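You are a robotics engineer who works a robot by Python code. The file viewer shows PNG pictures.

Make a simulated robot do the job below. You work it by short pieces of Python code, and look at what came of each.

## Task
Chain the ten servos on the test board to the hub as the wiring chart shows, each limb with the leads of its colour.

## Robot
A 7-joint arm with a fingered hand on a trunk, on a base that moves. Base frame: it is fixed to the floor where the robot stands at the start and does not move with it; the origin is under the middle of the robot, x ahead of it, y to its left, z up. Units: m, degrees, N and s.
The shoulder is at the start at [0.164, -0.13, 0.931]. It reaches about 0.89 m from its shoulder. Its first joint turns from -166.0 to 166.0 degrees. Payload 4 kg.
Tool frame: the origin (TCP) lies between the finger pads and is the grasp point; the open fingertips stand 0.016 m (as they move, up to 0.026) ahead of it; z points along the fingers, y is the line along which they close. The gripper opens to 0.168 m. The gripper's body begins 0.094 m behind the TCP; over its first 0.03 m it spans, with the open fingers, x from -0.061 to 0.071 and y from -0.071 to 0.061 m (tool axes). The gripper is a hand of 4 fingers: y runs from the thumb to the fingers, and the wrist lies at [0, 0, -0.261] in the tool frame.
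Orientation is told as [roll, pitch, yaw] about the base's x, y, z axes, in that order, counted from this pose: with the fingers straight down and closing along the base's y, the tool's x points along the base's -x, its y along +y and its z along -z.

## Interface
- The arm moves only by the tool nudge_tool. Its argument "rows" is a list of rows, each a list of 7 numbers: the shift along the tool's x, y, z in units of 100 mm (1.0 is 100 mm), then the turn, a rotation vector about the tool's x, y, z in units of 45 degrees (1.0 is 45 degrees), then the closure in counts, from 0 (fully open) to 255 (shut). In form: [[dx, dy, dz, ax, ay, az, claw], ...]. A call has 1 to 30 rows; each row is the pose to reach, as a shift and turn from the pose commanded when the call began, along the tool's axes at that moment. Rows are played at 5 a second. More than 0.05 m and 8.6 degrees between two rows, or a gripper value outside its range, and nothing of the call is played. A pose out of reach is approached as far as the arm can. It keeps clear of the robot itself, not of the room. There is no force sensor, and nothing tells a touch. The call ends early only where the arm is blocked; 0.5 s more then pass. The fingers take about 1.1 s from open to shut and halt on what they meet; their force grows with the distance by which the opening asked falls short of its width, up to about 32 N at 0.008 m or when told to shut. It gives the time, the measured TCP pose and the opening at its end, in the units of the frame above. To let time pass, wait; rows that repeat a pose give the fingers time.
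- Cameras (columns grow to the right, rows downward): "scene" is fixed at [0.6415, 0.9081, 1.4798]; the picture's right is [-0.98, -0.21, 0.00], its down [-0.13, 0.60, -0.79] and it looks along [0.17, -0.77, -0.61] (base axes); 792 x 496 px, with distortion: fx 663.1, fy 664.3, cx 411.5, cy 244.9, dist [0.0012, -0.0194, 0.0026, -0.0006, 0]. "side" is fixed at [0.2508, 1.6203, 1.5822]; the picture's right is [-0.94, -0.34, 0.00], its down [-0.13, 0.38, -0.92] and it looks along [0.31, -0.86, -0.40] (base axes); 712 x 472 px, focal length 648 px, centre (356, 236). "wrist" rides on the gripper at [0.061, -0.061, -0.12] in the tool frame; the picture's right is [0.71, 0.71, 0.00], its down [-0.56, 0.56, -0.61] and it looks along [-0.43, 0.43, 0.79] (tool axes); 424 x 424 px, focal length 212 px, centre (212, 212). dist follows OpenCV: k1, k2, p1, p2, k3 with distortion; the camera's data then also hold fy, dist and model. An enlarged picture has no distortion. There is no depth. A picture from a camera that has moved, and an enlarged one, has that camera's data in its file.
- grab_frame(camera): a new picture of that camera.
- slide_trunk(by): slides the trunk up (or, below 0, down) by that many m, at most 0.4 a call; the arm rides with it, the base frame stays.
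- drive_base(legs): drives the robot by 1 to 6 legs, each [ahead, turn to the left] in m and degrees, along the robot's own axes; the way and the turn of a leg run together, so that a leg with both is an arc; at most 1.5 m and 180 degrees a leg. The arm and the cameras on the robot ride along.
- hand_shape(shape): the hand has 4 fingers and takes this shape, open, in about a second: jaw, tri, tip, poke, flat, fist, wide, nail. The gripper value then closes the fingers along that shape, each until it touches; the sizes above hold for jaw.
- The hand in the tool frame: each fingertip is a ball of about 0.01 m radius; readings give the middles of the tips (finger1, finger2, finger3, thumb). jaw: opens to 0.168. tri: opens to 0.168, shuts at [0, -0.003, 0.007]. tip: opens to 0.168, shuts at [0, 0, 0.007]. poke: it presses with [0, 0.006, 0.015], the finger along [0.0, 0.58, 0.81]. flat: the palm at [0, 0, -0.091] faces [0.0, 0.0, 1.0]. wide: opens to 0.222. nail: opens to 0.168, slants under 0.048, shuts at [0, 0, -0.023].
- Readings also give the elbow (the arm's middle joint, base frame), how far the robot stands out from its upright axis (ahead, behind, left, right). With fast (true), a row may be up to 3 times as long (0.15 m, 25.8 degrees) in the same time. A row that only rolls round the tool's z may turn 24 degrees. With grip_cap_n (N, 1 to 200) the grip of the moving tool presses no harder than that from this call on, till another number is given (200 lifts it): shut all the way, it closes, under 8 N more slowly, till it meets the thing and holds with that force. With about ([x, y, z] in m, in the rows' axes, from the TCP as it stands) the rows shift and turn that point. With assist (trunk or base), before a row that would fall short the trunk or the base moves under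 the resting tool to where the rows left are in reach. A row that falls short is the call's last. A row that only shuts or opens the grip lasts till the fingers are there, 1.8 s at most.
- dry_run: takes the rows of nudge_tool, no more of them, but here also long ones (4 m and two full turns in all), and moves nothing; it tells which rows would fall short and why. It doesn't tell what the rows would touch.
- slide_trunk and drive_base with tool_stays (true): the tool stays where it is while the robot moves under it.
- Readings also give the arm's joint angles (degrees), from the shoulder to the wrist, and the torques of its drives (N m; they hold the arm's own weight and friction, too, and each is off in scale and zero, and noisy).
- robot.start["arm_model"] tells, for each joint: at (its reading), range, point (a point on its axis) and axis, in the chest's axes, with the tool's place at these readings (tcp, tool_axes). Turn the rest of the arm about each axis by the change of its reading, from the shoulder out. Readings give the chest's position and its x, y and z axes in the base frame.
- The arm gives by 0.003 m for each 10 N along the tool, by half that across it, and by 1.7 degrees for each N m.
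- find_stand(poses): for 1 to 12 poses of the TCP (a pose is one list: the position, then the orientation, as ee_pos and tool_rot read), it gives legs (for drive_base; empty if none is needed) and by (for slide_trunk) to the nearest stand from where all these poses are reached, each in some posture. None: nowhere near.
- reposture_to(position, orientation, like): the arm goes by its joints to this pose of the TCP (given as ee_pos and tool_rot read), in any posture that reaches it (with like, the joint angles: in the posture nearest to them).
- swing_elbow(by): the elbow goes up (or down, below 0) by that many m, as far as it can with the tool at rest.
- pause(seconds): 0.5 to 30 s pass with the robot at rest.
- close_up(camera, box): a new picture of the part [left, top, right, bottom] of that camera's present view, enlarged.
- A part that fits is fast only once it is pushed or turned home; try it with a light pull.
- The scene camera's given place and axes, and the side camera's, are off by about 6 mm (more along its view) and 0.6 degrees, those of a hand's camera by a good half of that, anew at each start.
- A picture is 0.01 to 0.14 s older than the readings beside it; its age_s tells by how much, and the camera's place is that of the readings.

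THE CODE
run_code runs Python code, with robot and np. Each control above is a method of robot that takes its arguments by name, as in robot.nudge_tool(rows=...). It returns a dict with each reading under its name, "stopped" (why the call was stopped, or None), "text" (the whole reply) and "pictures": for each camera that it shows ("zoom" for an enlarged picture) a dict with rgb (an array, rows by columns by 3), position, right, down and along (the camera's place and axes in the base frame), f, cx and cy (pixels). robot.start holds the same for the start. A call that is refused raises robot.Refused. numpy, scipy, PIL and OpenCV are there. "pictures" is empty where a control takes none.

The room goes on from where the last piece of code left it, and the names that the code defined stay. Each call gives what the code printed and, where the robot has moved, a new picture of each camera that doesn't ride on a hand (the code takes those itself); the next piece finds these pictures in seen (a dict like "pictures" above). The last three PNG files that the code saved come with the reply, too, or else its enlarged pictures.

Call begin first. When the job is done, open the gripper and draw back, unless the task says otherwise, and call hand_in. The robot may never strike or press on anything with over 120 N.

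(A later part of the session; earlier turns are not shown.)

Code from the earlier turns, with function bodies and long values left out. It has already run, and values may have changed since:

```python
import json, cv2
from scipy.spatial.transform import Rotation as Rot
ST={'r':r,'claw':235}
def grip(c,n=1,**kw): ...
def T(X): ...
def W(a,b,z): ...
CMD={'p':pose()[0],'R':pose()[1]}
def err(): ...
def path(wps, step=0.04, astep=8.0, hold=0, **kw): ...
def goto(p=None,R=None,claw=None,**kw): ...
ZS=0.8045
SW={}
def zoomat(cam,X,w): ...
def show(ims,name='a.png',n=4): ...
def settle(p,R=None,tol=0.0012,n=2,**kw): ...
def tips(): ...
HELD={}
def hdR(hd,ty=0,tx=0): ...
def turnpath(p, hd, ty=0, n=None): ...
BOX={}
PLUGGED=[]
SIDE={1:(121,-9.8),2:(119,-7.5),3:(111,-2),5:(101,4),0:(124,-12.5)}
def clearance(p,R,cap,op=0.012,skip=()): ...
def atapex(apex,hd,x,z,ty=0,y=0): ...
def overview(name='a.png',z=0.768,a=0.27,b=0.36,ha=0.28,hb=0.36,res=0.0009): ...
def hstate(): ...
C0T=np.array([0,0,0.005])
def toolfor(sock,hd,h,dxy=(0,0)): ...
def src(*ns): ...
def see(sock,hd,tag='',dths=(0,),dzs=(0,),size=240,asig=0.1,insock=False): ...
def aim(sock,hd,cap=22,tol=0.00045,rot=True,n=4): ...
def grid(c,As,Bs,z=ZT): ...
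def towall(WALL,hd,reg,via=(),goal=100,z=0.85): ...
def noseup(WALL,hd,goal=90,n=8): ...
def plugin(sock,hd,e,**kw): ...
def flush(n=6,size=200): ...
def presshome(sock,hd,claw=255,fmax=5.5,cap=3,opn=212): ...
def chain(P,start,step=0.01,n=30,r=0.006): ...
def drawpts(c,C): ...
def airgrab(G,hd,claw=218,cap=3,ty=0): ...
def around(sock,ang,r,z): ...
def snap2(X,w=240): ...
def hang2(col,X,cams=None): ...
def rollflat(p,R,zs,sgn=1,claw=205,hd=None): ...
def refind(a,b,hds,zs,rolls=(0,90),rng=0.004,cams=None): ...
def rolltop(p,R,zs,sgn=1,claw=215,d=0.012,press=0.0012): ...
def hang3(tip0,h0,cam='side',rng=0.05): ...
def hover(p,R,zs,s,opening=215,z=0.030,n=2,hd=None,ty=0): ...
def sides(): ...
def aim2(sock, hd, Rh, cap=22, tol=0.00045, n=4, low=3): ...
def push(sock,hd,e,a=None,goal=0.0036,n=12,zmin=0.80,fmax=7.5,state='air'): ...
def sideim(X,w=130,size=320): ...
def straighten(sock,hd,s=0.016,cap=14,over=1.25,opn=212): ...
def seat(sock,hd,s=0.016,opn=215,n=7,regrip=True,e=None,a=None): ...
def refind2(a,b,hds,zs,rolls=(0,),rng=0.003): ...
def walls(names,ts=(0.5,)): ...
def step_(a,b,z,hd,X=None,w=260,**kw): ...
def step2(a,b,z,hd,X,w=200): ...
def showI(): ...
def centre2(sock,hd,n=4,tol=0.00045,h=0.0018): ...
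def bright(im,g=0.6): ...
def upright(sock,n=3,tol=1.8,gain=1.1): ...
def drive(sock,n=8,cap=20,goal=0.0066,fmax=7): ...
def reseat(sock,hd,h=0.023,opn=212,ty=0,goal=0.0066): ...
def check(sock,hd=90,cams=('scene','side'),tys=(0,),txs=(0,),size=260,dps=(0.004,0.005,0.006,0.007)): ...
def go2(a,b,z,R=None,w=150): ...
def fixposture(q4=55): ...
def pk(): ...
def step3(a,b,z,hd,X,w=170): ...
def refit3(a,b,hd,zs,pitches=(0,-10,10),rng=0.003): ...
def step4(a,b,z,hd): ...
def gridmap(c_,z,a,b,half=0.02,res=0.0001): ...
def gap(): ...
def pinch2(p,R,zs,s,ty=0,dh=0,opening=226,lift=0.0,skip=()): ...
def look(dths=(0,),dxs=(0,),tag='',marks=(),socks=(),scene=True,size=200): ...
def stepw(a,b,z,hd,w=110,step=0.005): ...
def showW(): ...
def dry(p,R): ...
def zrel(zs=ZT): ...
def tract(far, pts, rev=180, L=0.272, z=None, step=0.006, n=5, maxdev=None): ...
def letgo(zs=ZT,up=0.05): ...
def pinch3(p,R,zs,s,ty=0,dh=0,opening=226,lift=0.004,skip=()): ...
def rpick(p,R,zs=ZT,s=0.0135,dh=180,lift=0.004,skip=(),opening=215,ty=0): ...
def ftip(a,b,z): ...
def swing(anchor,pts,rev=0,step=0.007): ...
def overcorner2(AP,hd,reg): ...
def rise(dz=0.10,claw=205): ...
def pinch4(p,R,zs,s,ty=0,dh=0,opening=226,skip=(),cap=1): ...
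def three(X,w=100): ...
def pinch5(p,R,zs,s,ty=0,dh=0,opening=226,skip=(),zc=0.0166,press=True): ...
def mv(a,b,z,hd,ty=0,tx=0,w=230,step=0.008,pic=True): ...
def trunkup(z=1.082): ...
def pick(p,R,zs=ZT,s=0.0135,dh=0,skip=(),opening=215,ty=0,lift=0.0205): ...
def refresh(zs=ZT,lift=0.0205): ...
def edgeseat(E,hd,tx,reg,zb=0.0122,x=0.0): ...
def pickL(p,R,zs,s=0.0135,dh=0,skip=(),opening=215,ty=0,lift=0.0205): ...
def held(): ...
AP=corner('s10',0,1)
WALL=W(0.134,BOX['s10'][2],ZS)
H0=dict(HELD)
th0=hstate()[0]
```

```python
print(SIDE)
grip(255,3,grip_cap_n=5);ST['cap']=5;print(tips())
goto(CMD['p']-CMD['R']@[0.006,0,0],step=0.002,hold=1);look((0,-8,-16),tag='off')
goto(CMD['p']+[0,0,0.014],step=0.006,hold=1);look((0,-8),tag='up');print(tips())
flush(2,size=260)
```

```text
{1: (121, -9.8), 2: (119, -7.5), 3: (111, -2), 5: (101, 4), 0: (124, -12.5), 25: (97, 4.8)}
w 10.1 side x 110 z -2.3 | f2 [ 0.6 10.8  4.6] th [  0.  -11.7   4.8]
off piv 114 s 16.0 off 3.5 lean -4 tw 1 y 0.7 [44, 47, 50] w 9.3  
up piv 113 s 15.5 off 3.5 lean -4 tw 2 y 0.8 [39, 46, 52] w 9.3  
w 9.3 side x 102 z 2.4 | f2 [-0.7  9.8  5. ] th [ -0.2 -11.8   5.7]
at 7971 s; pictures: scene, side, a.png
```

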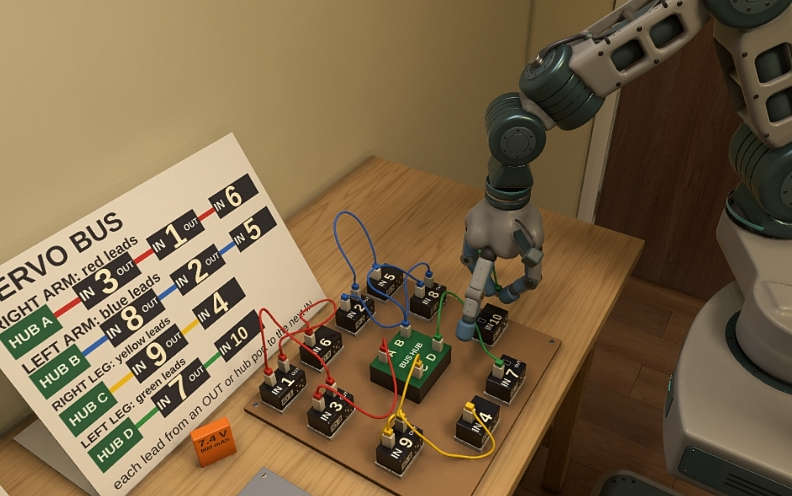

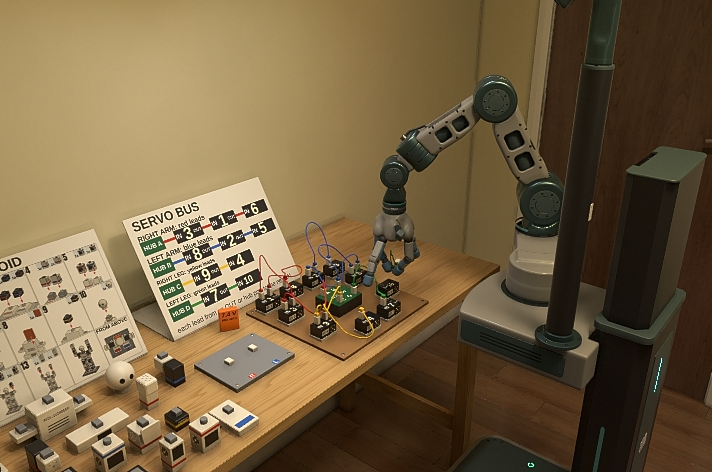

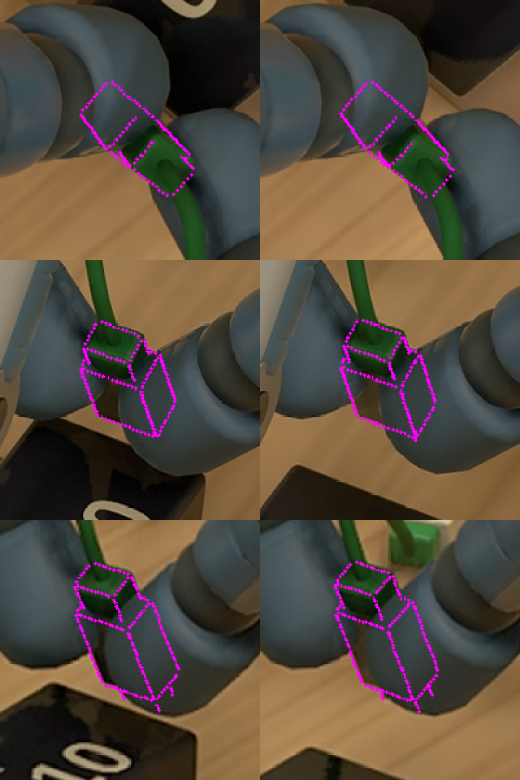

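```python
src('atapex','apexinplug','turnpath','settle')
goto(np.r_[CMD['p'][:2],0.862],step=0.008,hold=1)
grip(255,3,grip_cap_n=3);ST['cap']=3;print(tips())
path(turnpath(W(0.11,0.38,0.862),120),step=0.01,astep=5);held()
path(turnpath(atapex(AP,138,-0.019,0.05)[0],138),step=0.008,astep=4);held()
look((0,-10,-20),tag='over',marks=[AP]);print(tips())
p_,R_=atapex(AP,138,-0.019,0.004);print(clearance(p_,R_,3),clearance(p_,R_,5));p_,R_=atapex(AP,138,-0.004,0.004);print(clearance(p_,R_,3),clearance(p_,R_,5))
flush(1,size=260)
```

```text
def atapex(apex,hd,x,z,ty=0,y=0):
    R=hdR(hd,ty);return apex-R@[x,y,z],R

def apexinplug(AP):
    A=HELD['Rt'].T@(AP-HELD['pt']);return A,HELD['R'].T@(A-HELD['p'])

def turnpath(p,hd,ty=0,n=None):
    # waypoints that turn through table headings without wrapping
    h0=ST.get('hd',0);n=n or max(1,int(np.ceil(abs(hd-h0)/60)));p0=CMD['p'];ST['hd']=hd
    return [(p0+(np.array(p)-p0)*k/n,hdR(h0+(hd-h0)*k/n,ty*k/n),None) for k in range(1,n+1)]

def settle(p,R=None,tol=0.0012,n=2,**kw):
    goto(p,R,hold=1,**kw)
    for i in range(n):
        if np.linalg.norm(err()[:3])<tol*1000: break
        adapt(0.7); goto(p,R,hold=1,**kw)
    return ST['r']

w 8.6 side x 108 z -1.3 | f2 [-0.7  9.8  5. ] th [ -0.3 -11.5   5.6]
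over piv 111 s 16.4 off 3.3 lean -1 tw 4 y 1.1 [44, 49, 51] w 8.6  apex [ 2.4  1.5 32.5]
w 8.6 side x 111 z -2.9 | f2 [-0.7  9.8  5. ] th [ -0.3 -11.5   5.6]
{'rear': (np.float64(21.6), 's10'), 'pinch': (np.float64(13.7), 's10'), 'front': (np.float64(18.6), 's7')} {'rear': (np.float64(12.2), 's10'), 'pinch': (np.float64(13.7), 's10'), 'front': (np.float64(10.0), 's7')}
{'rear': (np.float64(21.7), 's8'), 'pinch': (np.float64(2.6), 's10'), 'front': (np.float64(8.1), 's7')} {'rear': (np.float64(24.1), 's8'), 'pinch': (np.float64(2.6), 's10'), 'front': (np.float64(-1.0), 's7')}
at 7976 s; pictures: scene, side, a.png
```

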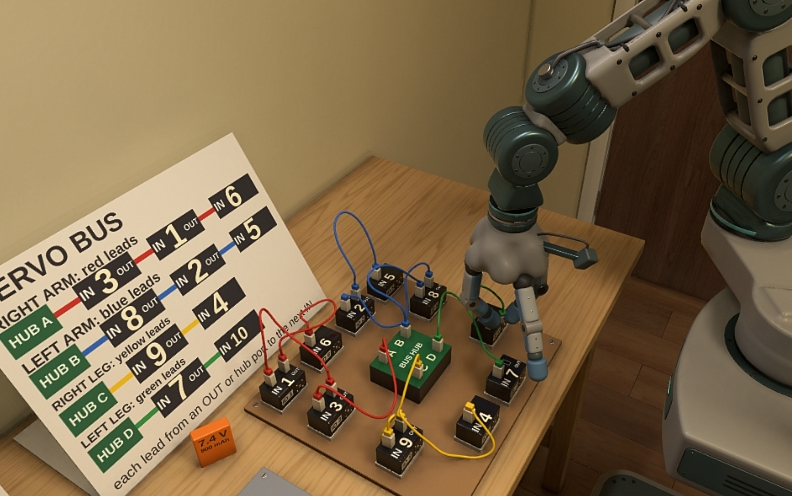

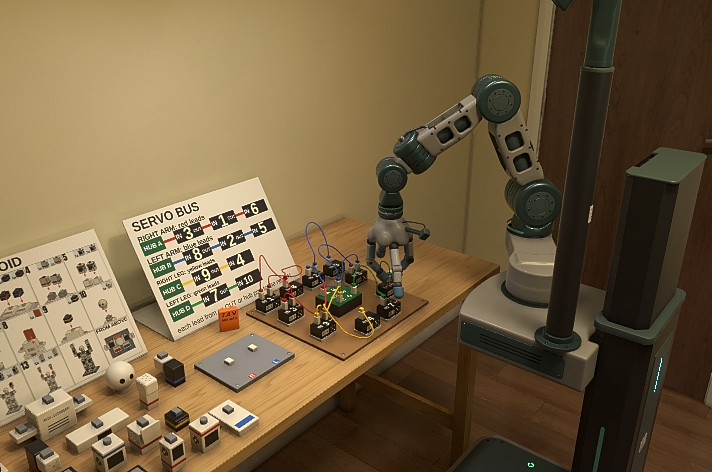

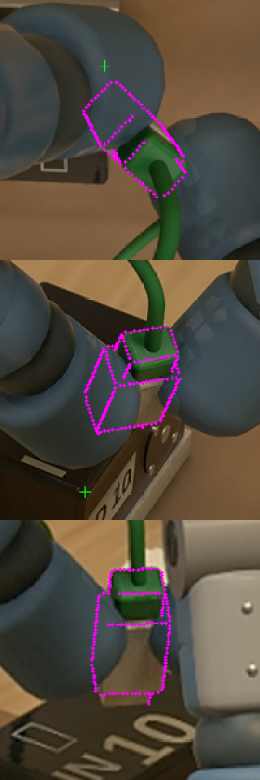

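```python
settle(*atapex(AP,138,-0.019,0.020,y=0.0),step=0.005,tol=0.001);held()
settle(*atapex(AP,138,-0.018,0.0045,y=0.0),step=0.004,tol=0.001);held()
look((0,-8),tag='down',marks=[AP]);A=HELD['Rt'].T@(AP-HELD['pt']);print(np.round(A*1000,1),np.round(HELD['p']*1000,1))
for xa in (-0.011,-0.008):
    A=HELD['Rt'].T@(AP-HELD['pt']);y0=HELD['p'][1]*0.5
    goto(CMD['p']+HELD['Rt']@[A[0]-xa,A[1]-y0,0],step=0.002,hold=1)
    look((-4,-12),(0,0.001),tag='back',marks=[AP]);A=HELD['Rt'].T@(AP-HELD['pt']);print(np.round(A*1000,1),np.round(HELD['p']*1000,1),tips())
flush(3,size=260)
```

```text
down piv 110 s 16.8 off 3.2 lean -1 tw 2 y 1.3 [44, 41, 36] w 8.6  apex [-11.5   1.8 -11.7]
[-15.5  -0.2   4.7] [-8.7 -1.8 19.6]
back piv 110 s 16.9 off 3.4 lean -1 tw 4 y 1.0 [38, 37, 47] w 8.6  apex [ -8.6   1.1 -12.9]
[-12.5  -0.8   4.8] [-8.7 -1.5 19.8] w 8.6 side x 111 z -2.9 | f2 [-0.7  9.8  5. ] th [ -0.3 -11.5   5.6]
back piv 93 s 16.2 off 2.6 lean 0 tw 1 y 1.1 [36, 68, 48] w 8.6  apex [ -5.8   1.  -16.1]
[-8.3 -0.3  4.6] [-3.5 -1.1 21. ] w 8.6 side x 111 z -2.9 | f2 [-0.7  9.8  5. ] th [ -0.3 -11.5   5.6]
at 7982 s; pictures: scene, side, a.png
```

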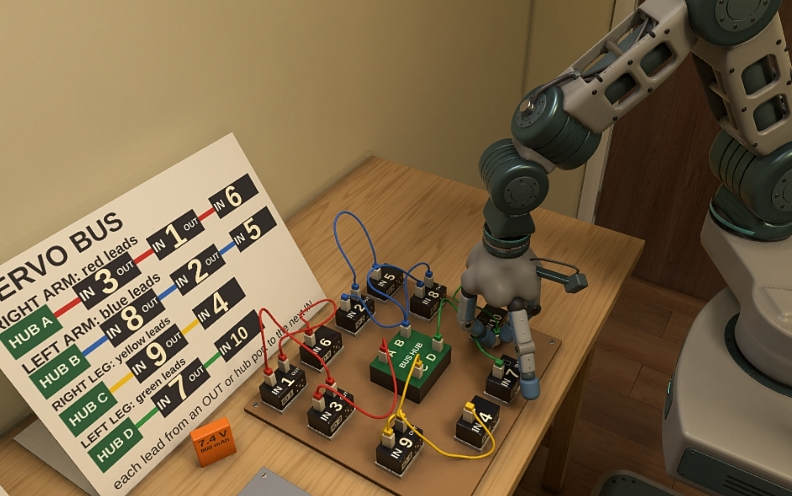

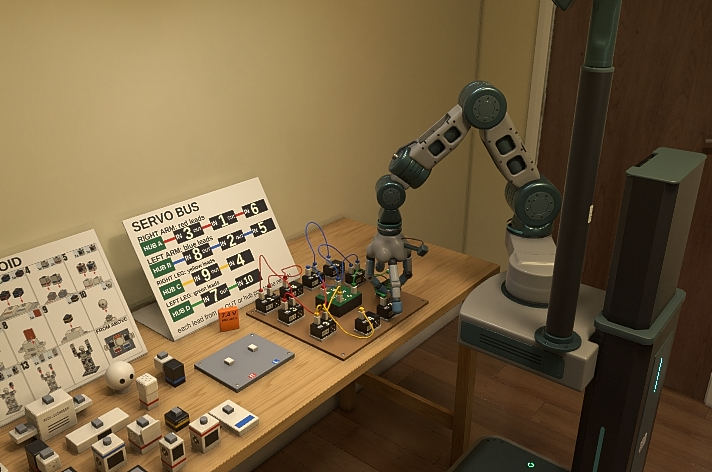

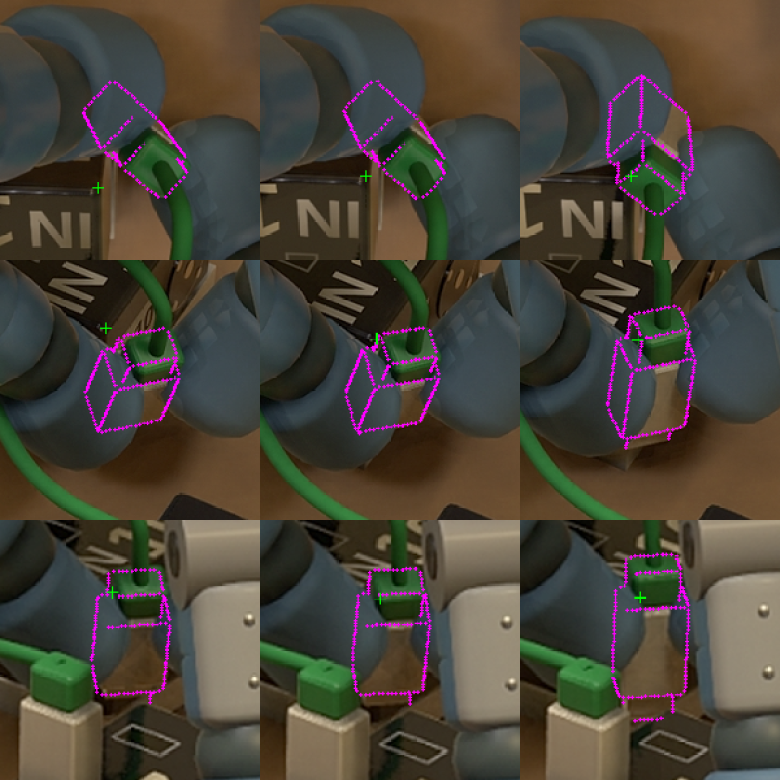

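```python
for k in range(4):
    A=HELD['Rt'].T@(AP-HELD['pt']);y0=-0.0005
    goto(CMD['p']+HELD['Rt']@[-0.0017,A[1]-y0,0],step=0.0017,hold=1)
    look((0,-4),(0,0.0012),tag='back',marks=[AP]);A=HELD['Rt'].T@(AP-HELD['pt']);print(np.round(A*1000,1),np.round(HELD['p']*1000,1),tips(),np.round(err()[:3],1))
    if hstate()[2]<-0.0002: break
flush(4,size=260)
```

```text
back piv 88 s 16.5 off 2.3 lean -0 tw 1 y 1.0 [50, 68, 52] w 8.6  apex [ -4.6   0.5 -15.9]
[-6.9 -0.6  5.8] [-1.9 -1.1 21.6] w 8.6 side x 111 z -2.9 | f2 [-0.7  9.8  5. ] th [ -0.3 -11.5   5.6] [-1.1 -0.5  0.3]
back piv 83 s 15.4 off -0.3 lean -0 tw 1 y 1.8 [53, 78, 54] w 8.8  apex [ -4.1  -0.1 -17.1]
[-3.9 -2.   3.8] [ 2.3 -1.8 20.3] w 8.8 side x 111 z -2.9 | f2 [-0.1 11.1  5.3] th [ -0.3 -11.5   5.6] [-0.4  0.9  0.4]
at 7985 s; pictures: scene, side, a.png
```

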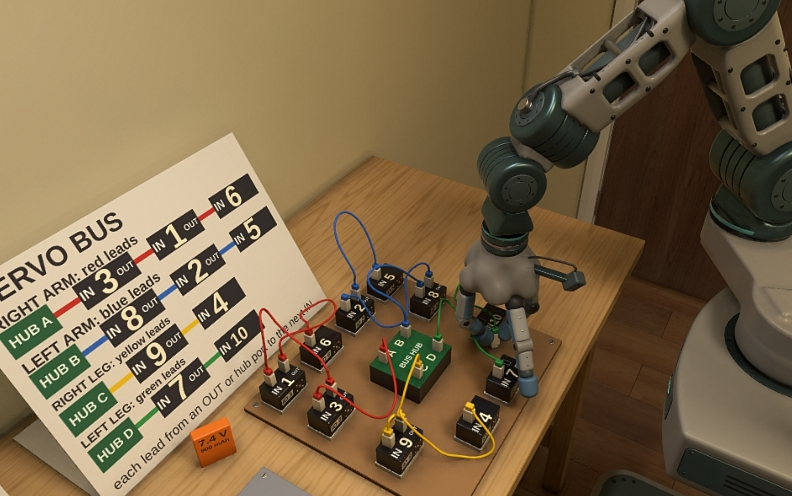

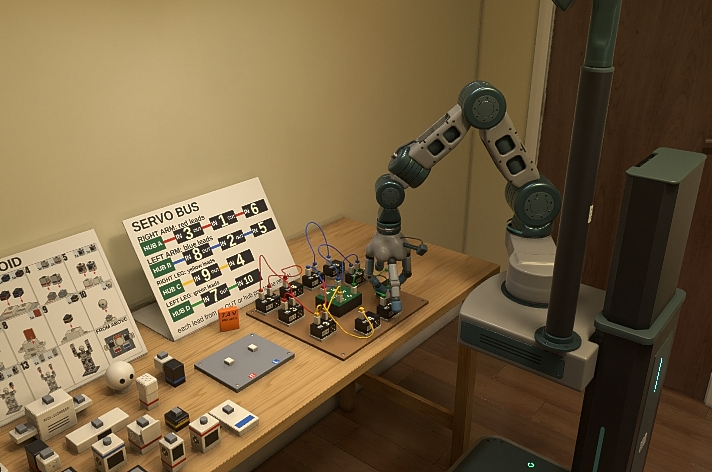

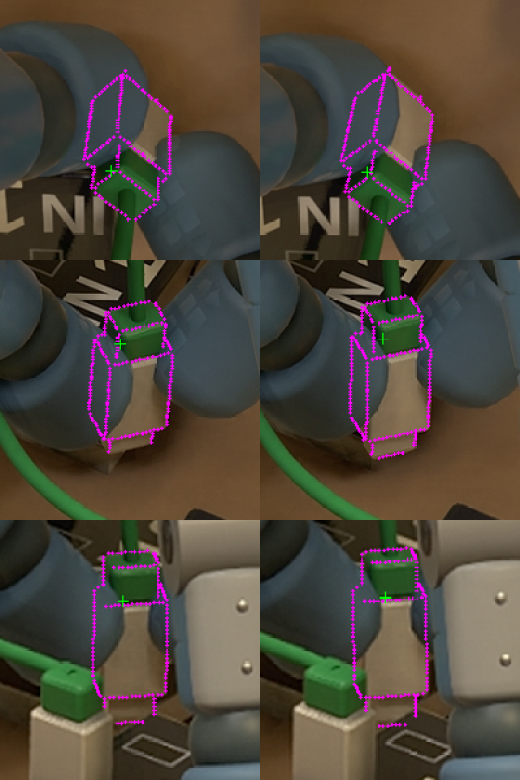

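```python
goto(CMD['p']+CMD['R']@[-0.0010,0,0],step=0.001,hold=1)
look((0,-4),(0,0.0012,-0.001),tag='back',marks=[AP]);print(tips())
goto(CMD['p']+CMD['R']@[0.005,0,0],step=0.003,hold=1);goto(CMD['p']+[0,0,0.04],step=0.008,hold=1)
look((0,-8,-16),(0,0.001,-0.001),tag='left');print(tips())
flush(2,size=260)
```

```text
back piv 82 s 16.2 off -0.2 lean 0 tw -0 y 0.9 [53, 83, 63] w 9.4  apex [ -4.5  -0.2 -16.7]
w 9.4 side x 112 z -2.8 | f2 [-0.1 11.1  5.3] th [ -0.3 -11.5   5.6]
left piv 80 s 15.1 off -0.7 lean 0 tw -2 y 1.2 [63, 87, 93] w 9.5 NOREG 
w 9.5 side x 112 z -2.8 | f2 [-0.1 11.1  5.3] th [ -0.3 -11.5   5.6]
at 7988 s; pictures: scene, side, a.png
```

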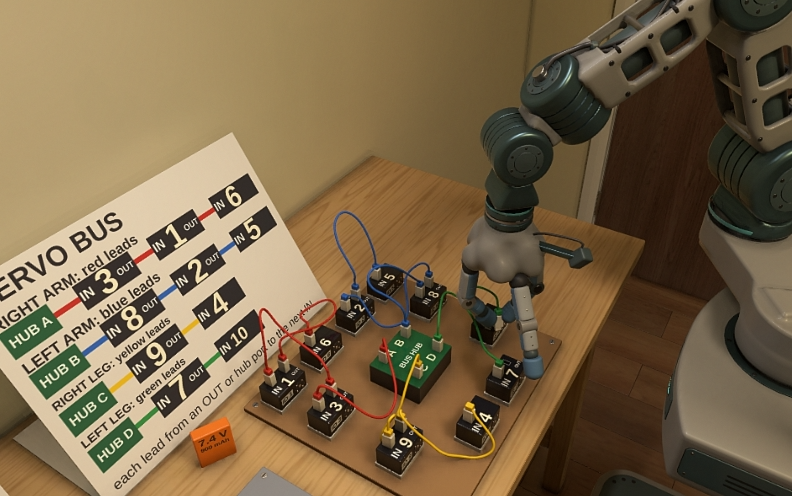

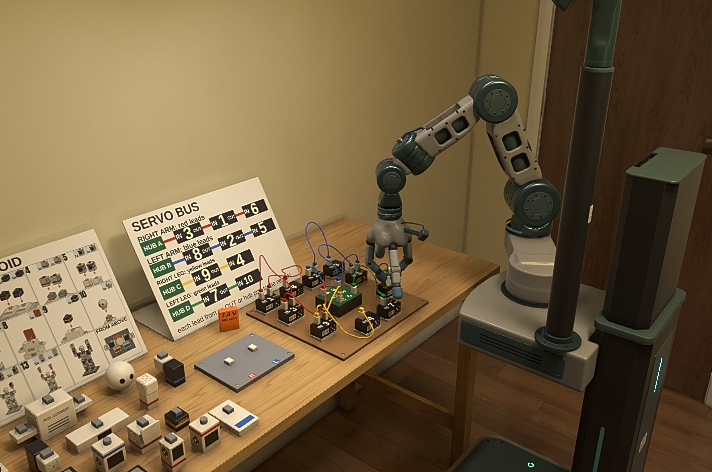

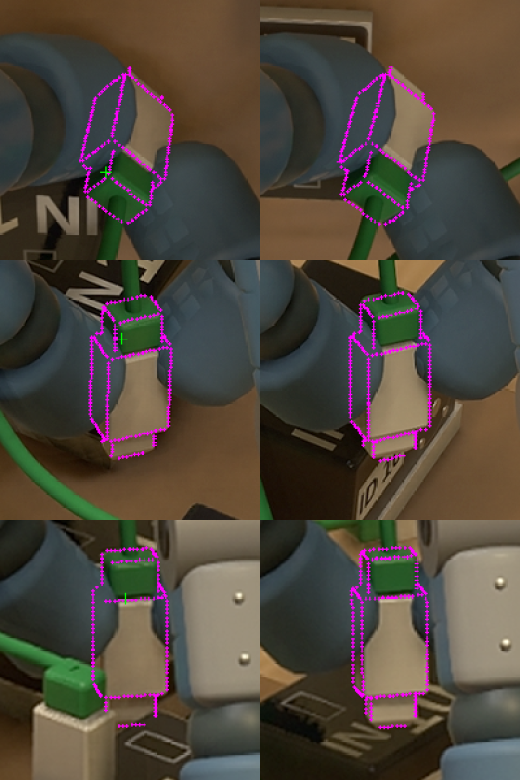

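```python
goto(np.r_[CMD['p'][:2],0.862],step=0.008,hold=1)
path(turnpath(W(0.11,0.38,0.862),120),step=0.01,astep=5)
path(turnpath(np.r_[(WALL-hdR(90)@[0.014,0,0])[:2],0.862],90),step=0.01,astep=5,hold=1);held()
look((0,-8),tag='carried')
try:
    noseup(WALL,90,goal=109,n=5)
except RuntimeError as ex: print(ex)
flush(6,size=180)
```

```text
carried piv 81 s 15.3 off -0.8 lean 1 tw -0 y 1.2 [51, 87, 68] w 9.5  
wall piv 82 s 15.0 off -1.0 lean 1 tw -1 y 1.3 [61, 94, 72] w 9.5  
down piv 82 s 14.2 off -1.7 lean 1 tw -1 y 1.7 [47, 77, 69] w 9.5  
nose piv 92 s 14.8 off -0.6 lean -1 tw 0 y 1.2 [45, 79, 68] w 9.5  
     wall [ 2.1 -0.3 22.8] nose [ 2.3 -1.4 25.7]
nose piv 104 s 18.2 off 0.8 lean -3 tw 3 y 0.1 [37, 61, 51] w 9.5  
     wall [-4.2  0.2 25. ] nose [-4.4 -1.5 28.6]
nose piv 110 s 17.2 off 0.7 lean -3 tw 3 y 0.6 [47, 56, 52] w 9.5  
     wall [-6.2 -0.7 23.8] nose [-6.3 -1.9 27.1]
at 7998 s; pictures: scene, side, a.png
```

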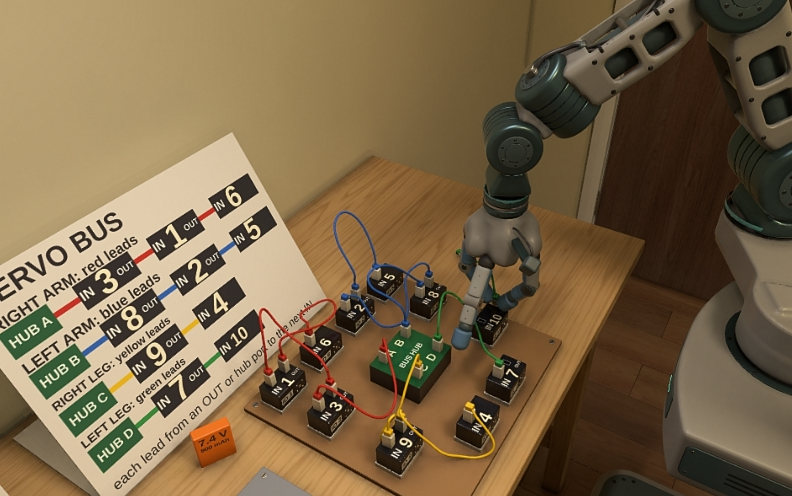

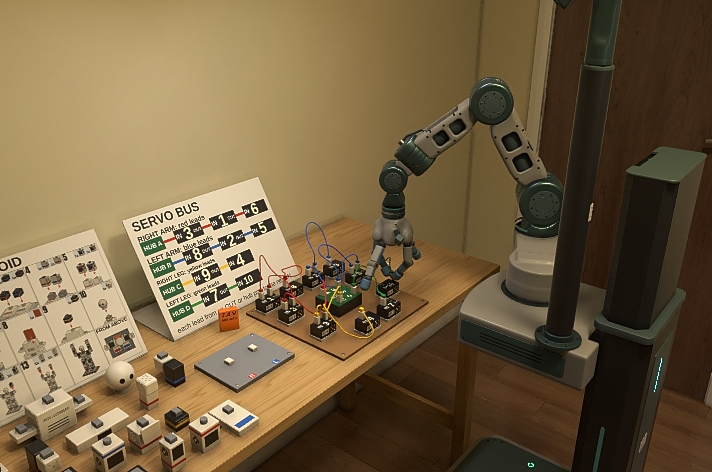

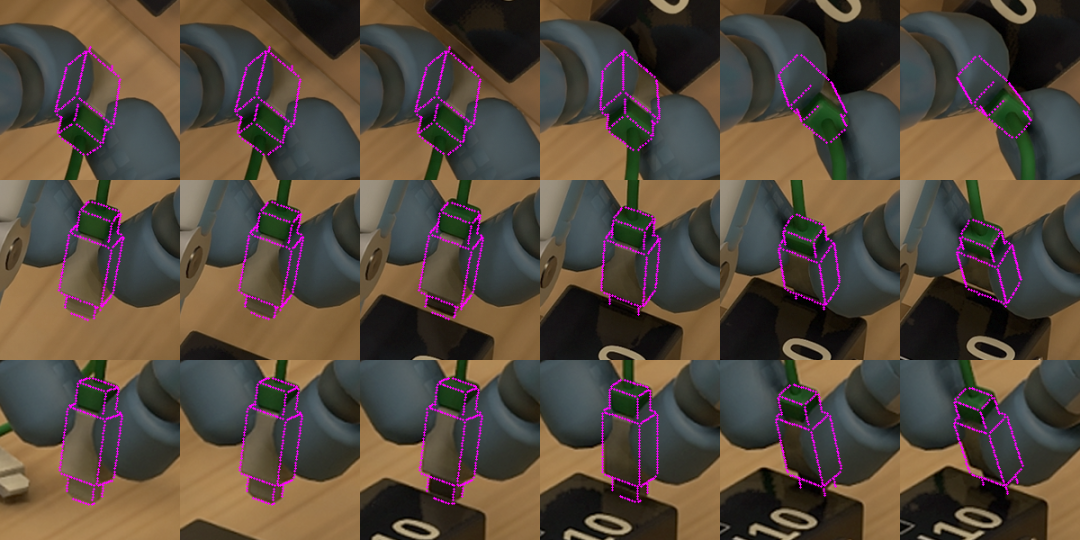

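```python
grip(255,3,grip_cap_n=5);ST['cap']=5
goto(CMD['p']-CMD['R']@[0.006,0,0],step=0.002,hold=1)
goto(np.r_[CMD['p'][:2],0.86],step=0.006,hold=1)
goto(W(0.10,0.365,0.865),hdR(90,18),step=0.008,astep=3,hold=1);held()
grip(255,3,grip_cap_n=10);ST['cap']=10
look((0,-5,5),tag='tilted');print(tips())
flush(1,size=260);overview('b.png')
```

```text
tilted piv 109 s 17.0 off 1.5 lean 2 tw 3 y 1.2 [29, 58, 61] w 7.1  
w 7.1 side x 99 z 3.4 | f2 [-0.5  9.4  4.2] th [  0.1 -10.9   5.7]
at 8004 s; pictures: scene, side, a.png, b.png
```

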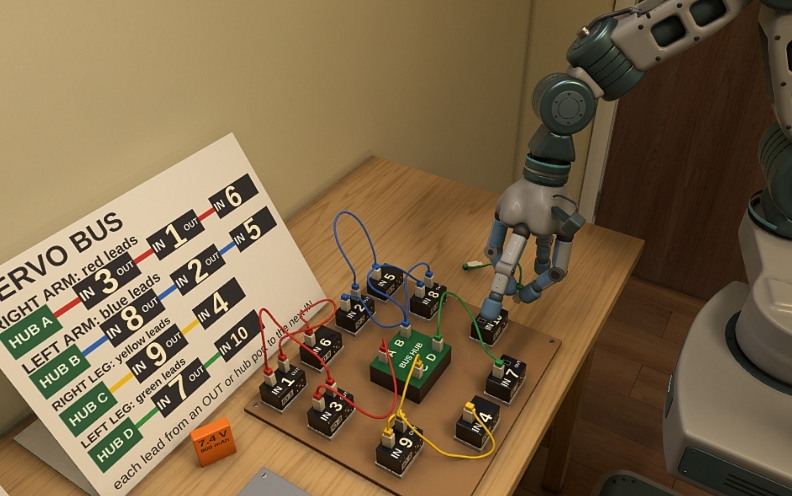

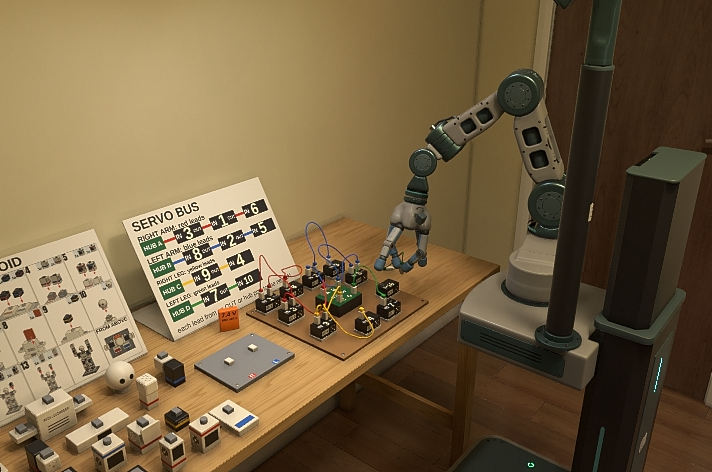

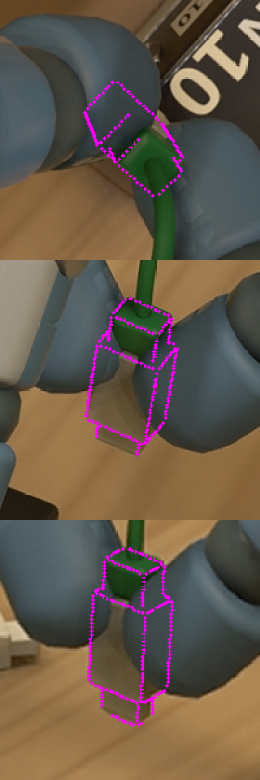

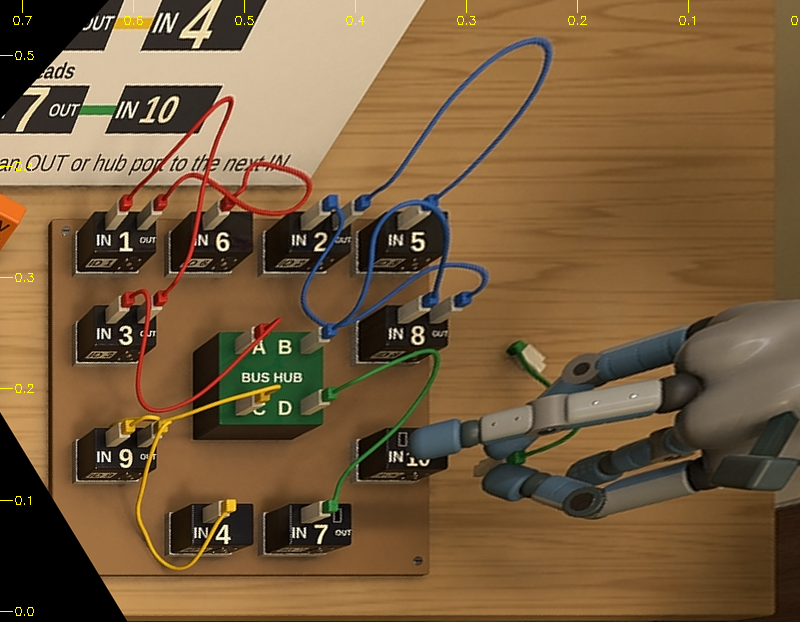

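```python
pt,Rt=toolfor('7o',90,0.032);print(T(pt),clearance(pt,Rt,25))
goto(W(0.078,0.39,0.868),Rt,step=0.006,astep=3);held()
goto(np.r_[pt[:2],0.866],Rt,step=0.006,astep=3);held()
settle(pt,Rt,step=0.005);held();ST['reg']='7o'
e,a=see('7o',90,'25mm',dths=(0,-6,6),dzs=(0,0.002))
flush(1,size=260);overview('b.png')
```

```text
[0.0755 0.4491 0.8582] {'rear': (np.float64(28.5), 's10'), 'pinch': (np.float64(18.9), 'plug7i')}
25mm tip [-0.9  0.9 25.1] ang [1.5 0.  0.6] | piv 109 s 16.8 off 1.3 [38, 60, 60] errz 0.2 w 7.1
at 8009 s; pictures: scene, side, a.png, b.png
```

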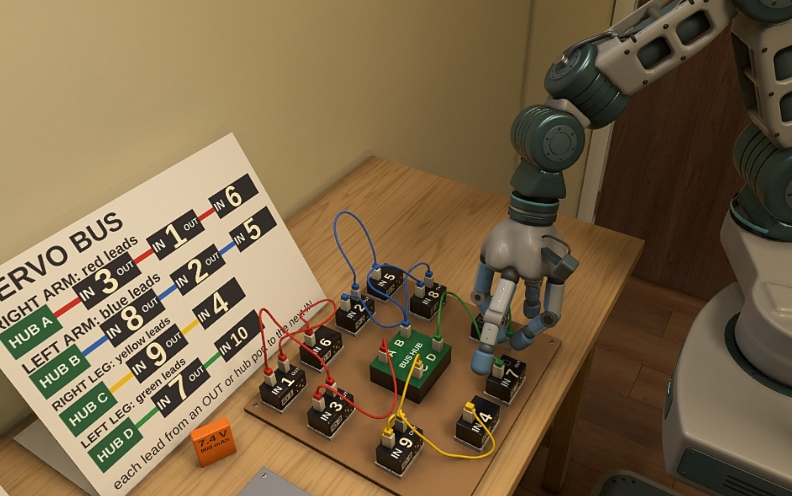

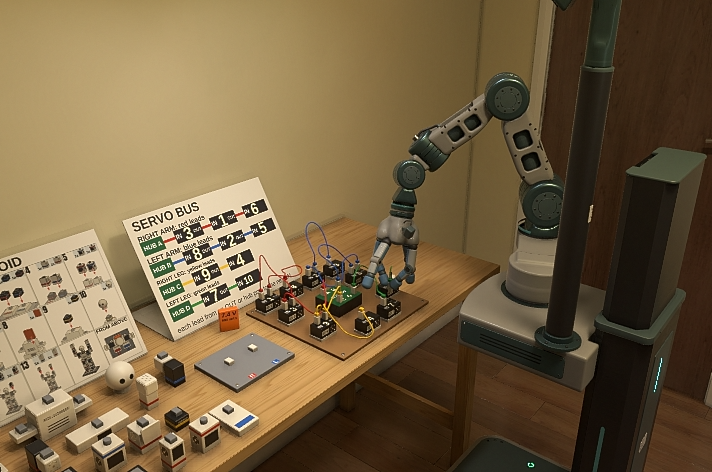

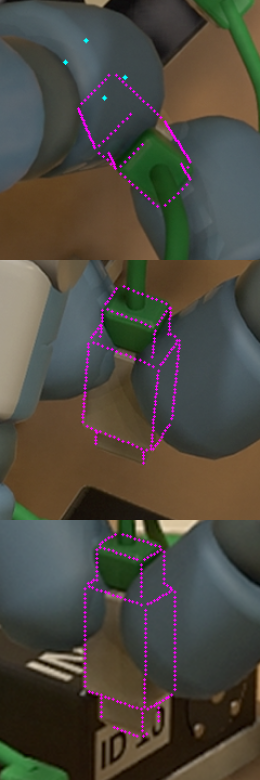

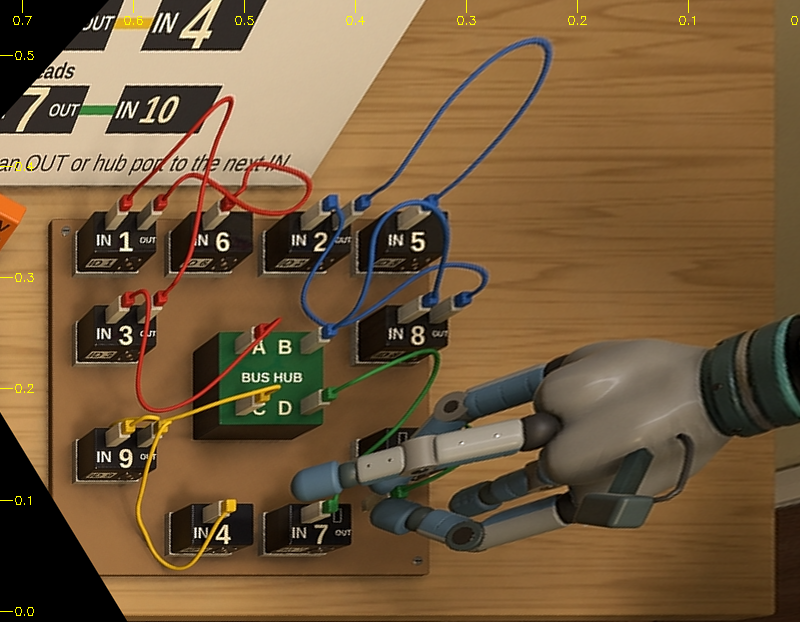

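```python
e,a=aim('7o',90)
flush(6,size=220)
```

```text
10mm tip [ 0.9  0.3 11.7] ang [ 2.2 -0.5  0. ] | piv 109 s 16.8 off 1.6 [28, 55, 63] errz 0.7 w 7.8 
4mm tip [-0.  -0.2  3.6] ang [0.4 0.5 0.7] | piv 109 s 16.5 off 1.5 [35, 52, 54] errz 2.3 w 7.8 
ctr tip [-0.1 -0.4  1.5] ang [0.1 0.  0.6] | piv 109 s 16.1 off 1.5 [37, 54, 61] errz 1.2 w 7.8 
hand [ 0.6 19.4 -3.3] clear at 4 mm deep {'rear': (12.1, 'board'), 'pinch': (8.0, 's7'), 'front': (16.3, 'plug4i')}
at 8013 s; pictures: scene, side, a.png
```

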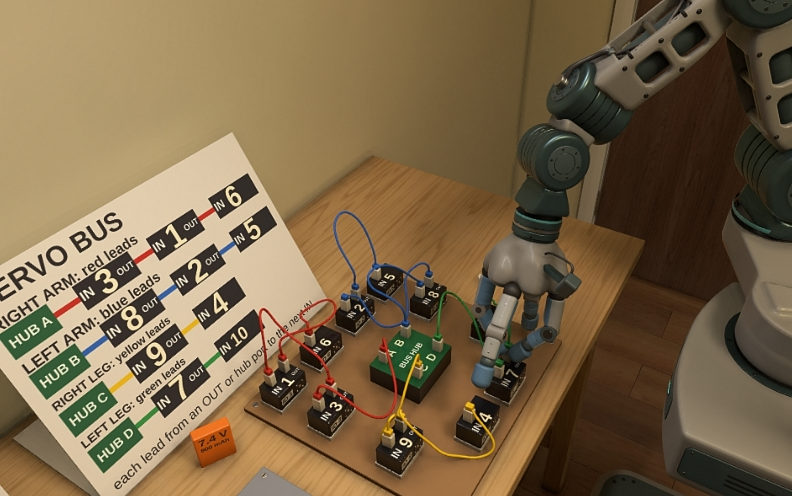

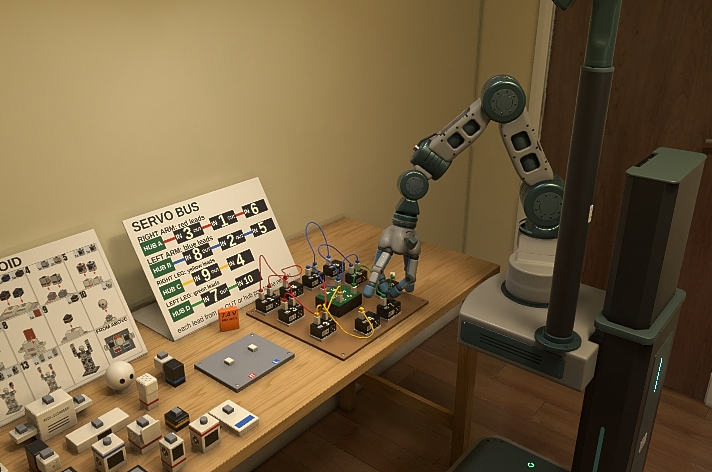

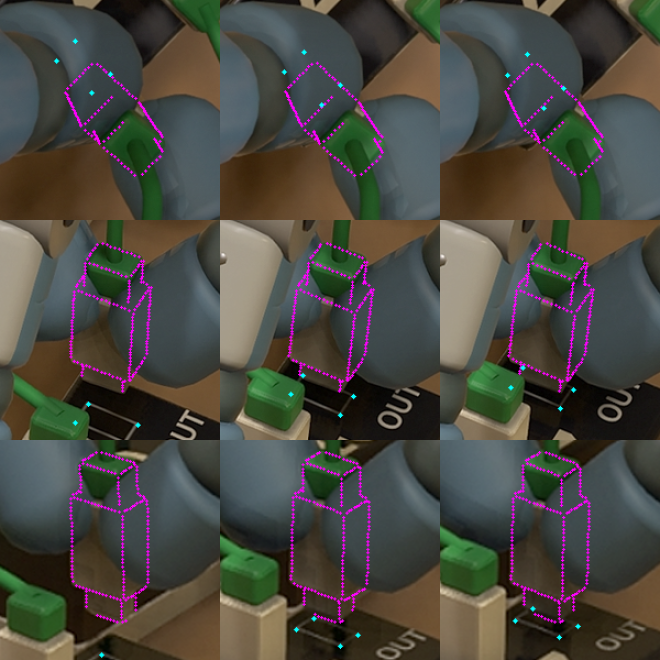

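```python
print(np.round(err(),1))
i1=snap2(W(0.09,0.40,0.82),420);i2=[zoomat(c,SW['7o']+[0,0,0.01],60)['rgb'] for c in('scene','side')]
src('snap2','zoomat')
show([i1[0],i1[1]],'a.png');show([cv2.resize(i,(600,400)) for i in i2],'b.png')
```

```text
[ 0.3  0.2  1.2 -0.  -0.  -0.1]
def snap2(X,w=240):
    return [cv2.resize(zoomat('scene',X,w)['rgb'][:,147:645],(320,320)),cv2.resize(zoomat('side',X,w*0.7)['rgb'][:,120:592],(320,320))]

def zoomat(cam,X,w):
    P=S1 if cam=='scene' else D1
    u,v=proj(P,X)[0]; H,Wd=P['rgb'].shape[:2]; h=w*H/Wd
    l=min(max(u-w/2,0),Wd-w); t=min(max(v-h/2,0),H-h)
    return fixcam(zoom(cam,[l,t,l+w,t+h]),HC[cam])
at 8013 s; pictures: a.png, b.png
```

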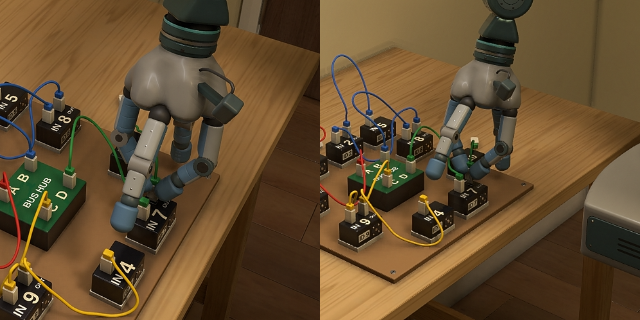

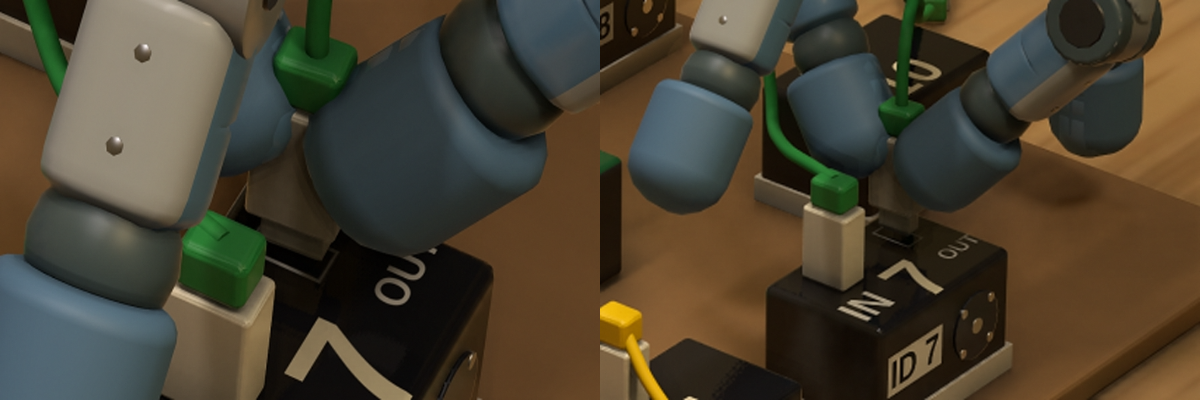

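```python
e,a=push('7o',90,e,a,n=8)
flush(6,size=200)
```

```text
down tip [-0.1 -0.5 -0.6] ang [ 1.1 -1.1  0.1] | piv 110 s 15.3 off 1.3 [41, 50, 55] errz 0.3 w 7.9 
push tip [-0.2 -0.6 -1.4] ang [-2.2 -1.   0.1] | piv 111 s 16.1 off 1.5 [41, 58, 58] errz 1.8 w 7.9 
push tip [ 0.1 -0.6 -2. ] ang [-1.9 -2.3 -0.1] | piv 112 s 14.2 off 1.4 [45, 50, 49] errz 2.0 w 7.9 
push tip [ 0.2 -0.6 -3. ] ang [-1.4 -1.   1.2] | piv 111 s 13.7 off 1.4 [43, 52, 62] errz 3.2 w 7.9 
push tip [ 0.4 -1.  -4.2] ang [-1.4 -0.1  1.4] | piv 110 s 14.7 off 1.6 [36, 52, 58] errz 2.7 w 8.0 
z 0.8258 front [97.  5.] rear [-98.   4.]
at 8024 s; pictures: scene, side, a.png
```

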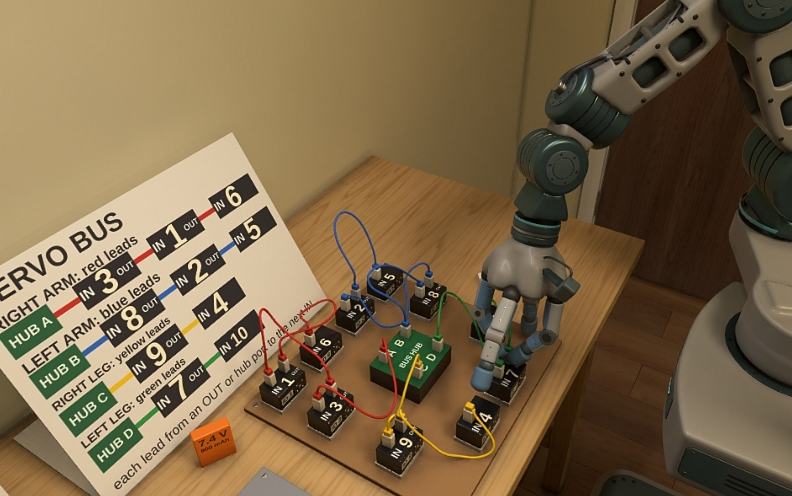

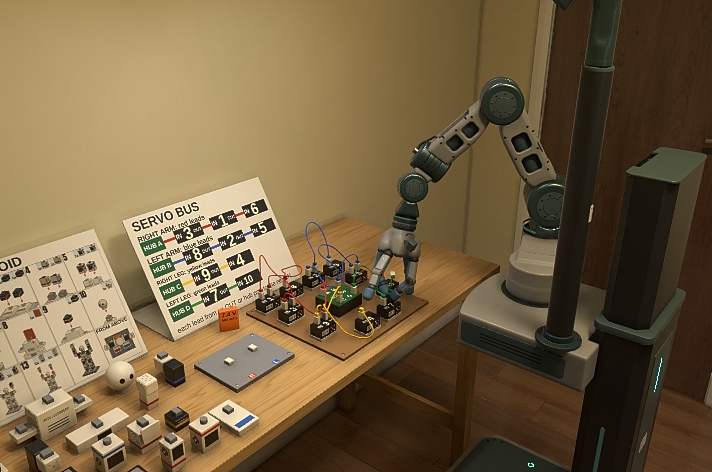

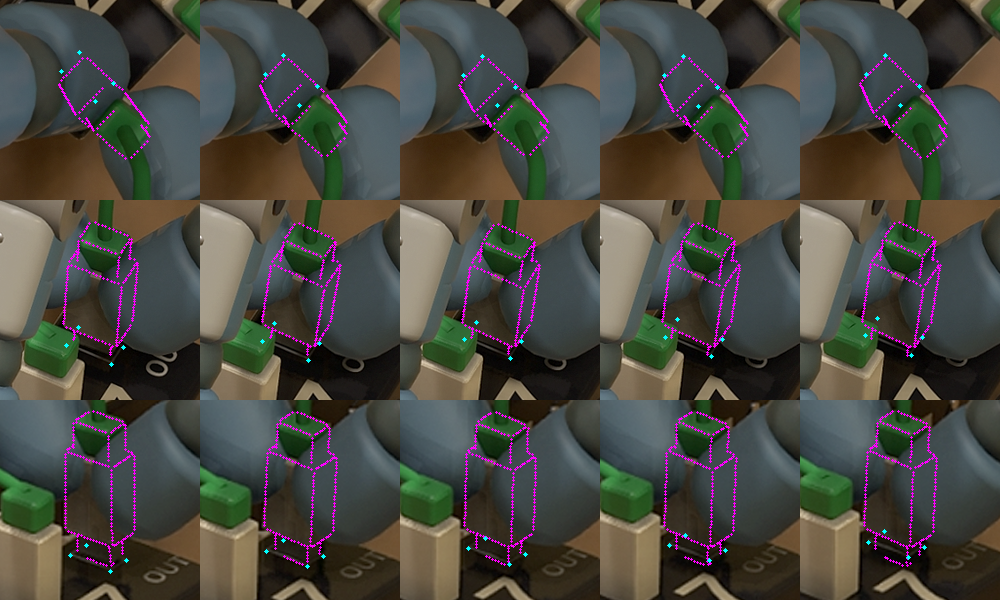

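```python
dep=seat('7o',90,regrip=False,e=e,a=a,opn=220)
flush(6,size=200)
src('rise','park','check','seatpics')
```

```text
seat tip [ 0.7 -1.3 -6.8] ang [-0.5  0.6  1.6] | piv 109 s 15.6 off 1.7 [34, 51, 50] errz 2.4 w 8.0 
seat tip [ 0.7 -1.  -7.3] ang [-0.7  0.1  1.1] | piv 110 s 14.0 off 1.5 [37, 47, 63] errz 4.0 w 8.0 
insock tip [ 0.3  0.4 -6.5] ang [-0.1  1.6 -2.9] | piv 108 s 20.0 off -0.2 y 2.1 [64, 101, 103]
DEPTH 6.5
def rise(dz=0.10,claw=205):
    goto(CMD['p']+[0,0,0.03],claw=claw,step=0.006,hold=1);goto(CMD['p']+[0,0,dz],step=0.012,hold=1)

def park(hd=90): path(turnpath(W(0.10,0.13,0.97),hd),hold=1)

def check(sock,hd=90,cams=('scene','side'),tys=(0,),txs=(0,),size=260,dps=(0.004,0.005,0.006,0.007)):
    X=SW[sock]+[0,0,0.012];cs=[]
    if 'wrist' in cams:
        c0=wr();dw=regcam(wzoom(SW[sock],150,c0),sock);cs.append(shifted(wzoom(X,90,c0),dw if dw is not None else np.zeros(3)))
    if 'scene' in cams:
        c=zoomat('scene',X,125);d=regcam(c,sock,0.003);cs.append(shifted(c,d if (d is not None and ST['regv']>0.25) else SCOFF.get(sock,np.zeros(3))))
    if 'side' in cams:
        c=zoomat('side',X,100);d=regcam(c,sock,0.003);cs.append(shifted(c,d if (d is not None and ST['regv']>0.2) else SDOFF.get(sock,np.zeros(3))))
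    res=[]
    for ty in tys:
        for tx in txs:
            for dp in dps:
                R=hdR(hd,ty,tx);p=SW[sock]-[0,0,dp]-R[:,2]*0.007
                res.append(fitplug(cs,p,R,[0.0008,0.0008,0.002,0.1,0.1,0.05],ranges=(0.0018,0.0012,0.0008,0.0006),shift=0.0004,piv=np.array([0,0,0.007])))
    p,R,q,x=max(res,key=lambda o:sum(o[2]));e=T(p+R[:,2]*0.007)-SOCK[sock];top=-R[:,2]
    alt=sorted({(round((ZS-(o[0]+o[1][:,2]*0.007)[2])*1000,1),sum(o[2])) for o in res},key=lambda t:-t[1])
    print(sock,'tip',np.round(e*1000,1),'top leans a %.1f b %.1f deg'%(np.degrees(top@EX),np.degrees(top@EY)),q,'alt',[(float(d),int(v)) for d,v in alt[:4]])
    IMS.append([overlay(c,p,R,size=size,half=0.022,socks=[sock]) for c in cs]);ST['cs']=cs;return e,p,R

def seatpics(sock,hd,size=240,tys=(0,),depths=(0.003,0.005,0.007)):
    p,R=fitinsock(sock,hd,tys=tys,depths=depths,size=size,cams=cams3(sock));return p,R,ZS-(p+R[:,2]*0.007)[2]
at 8032 s; pictures: scene, side, a.png
```

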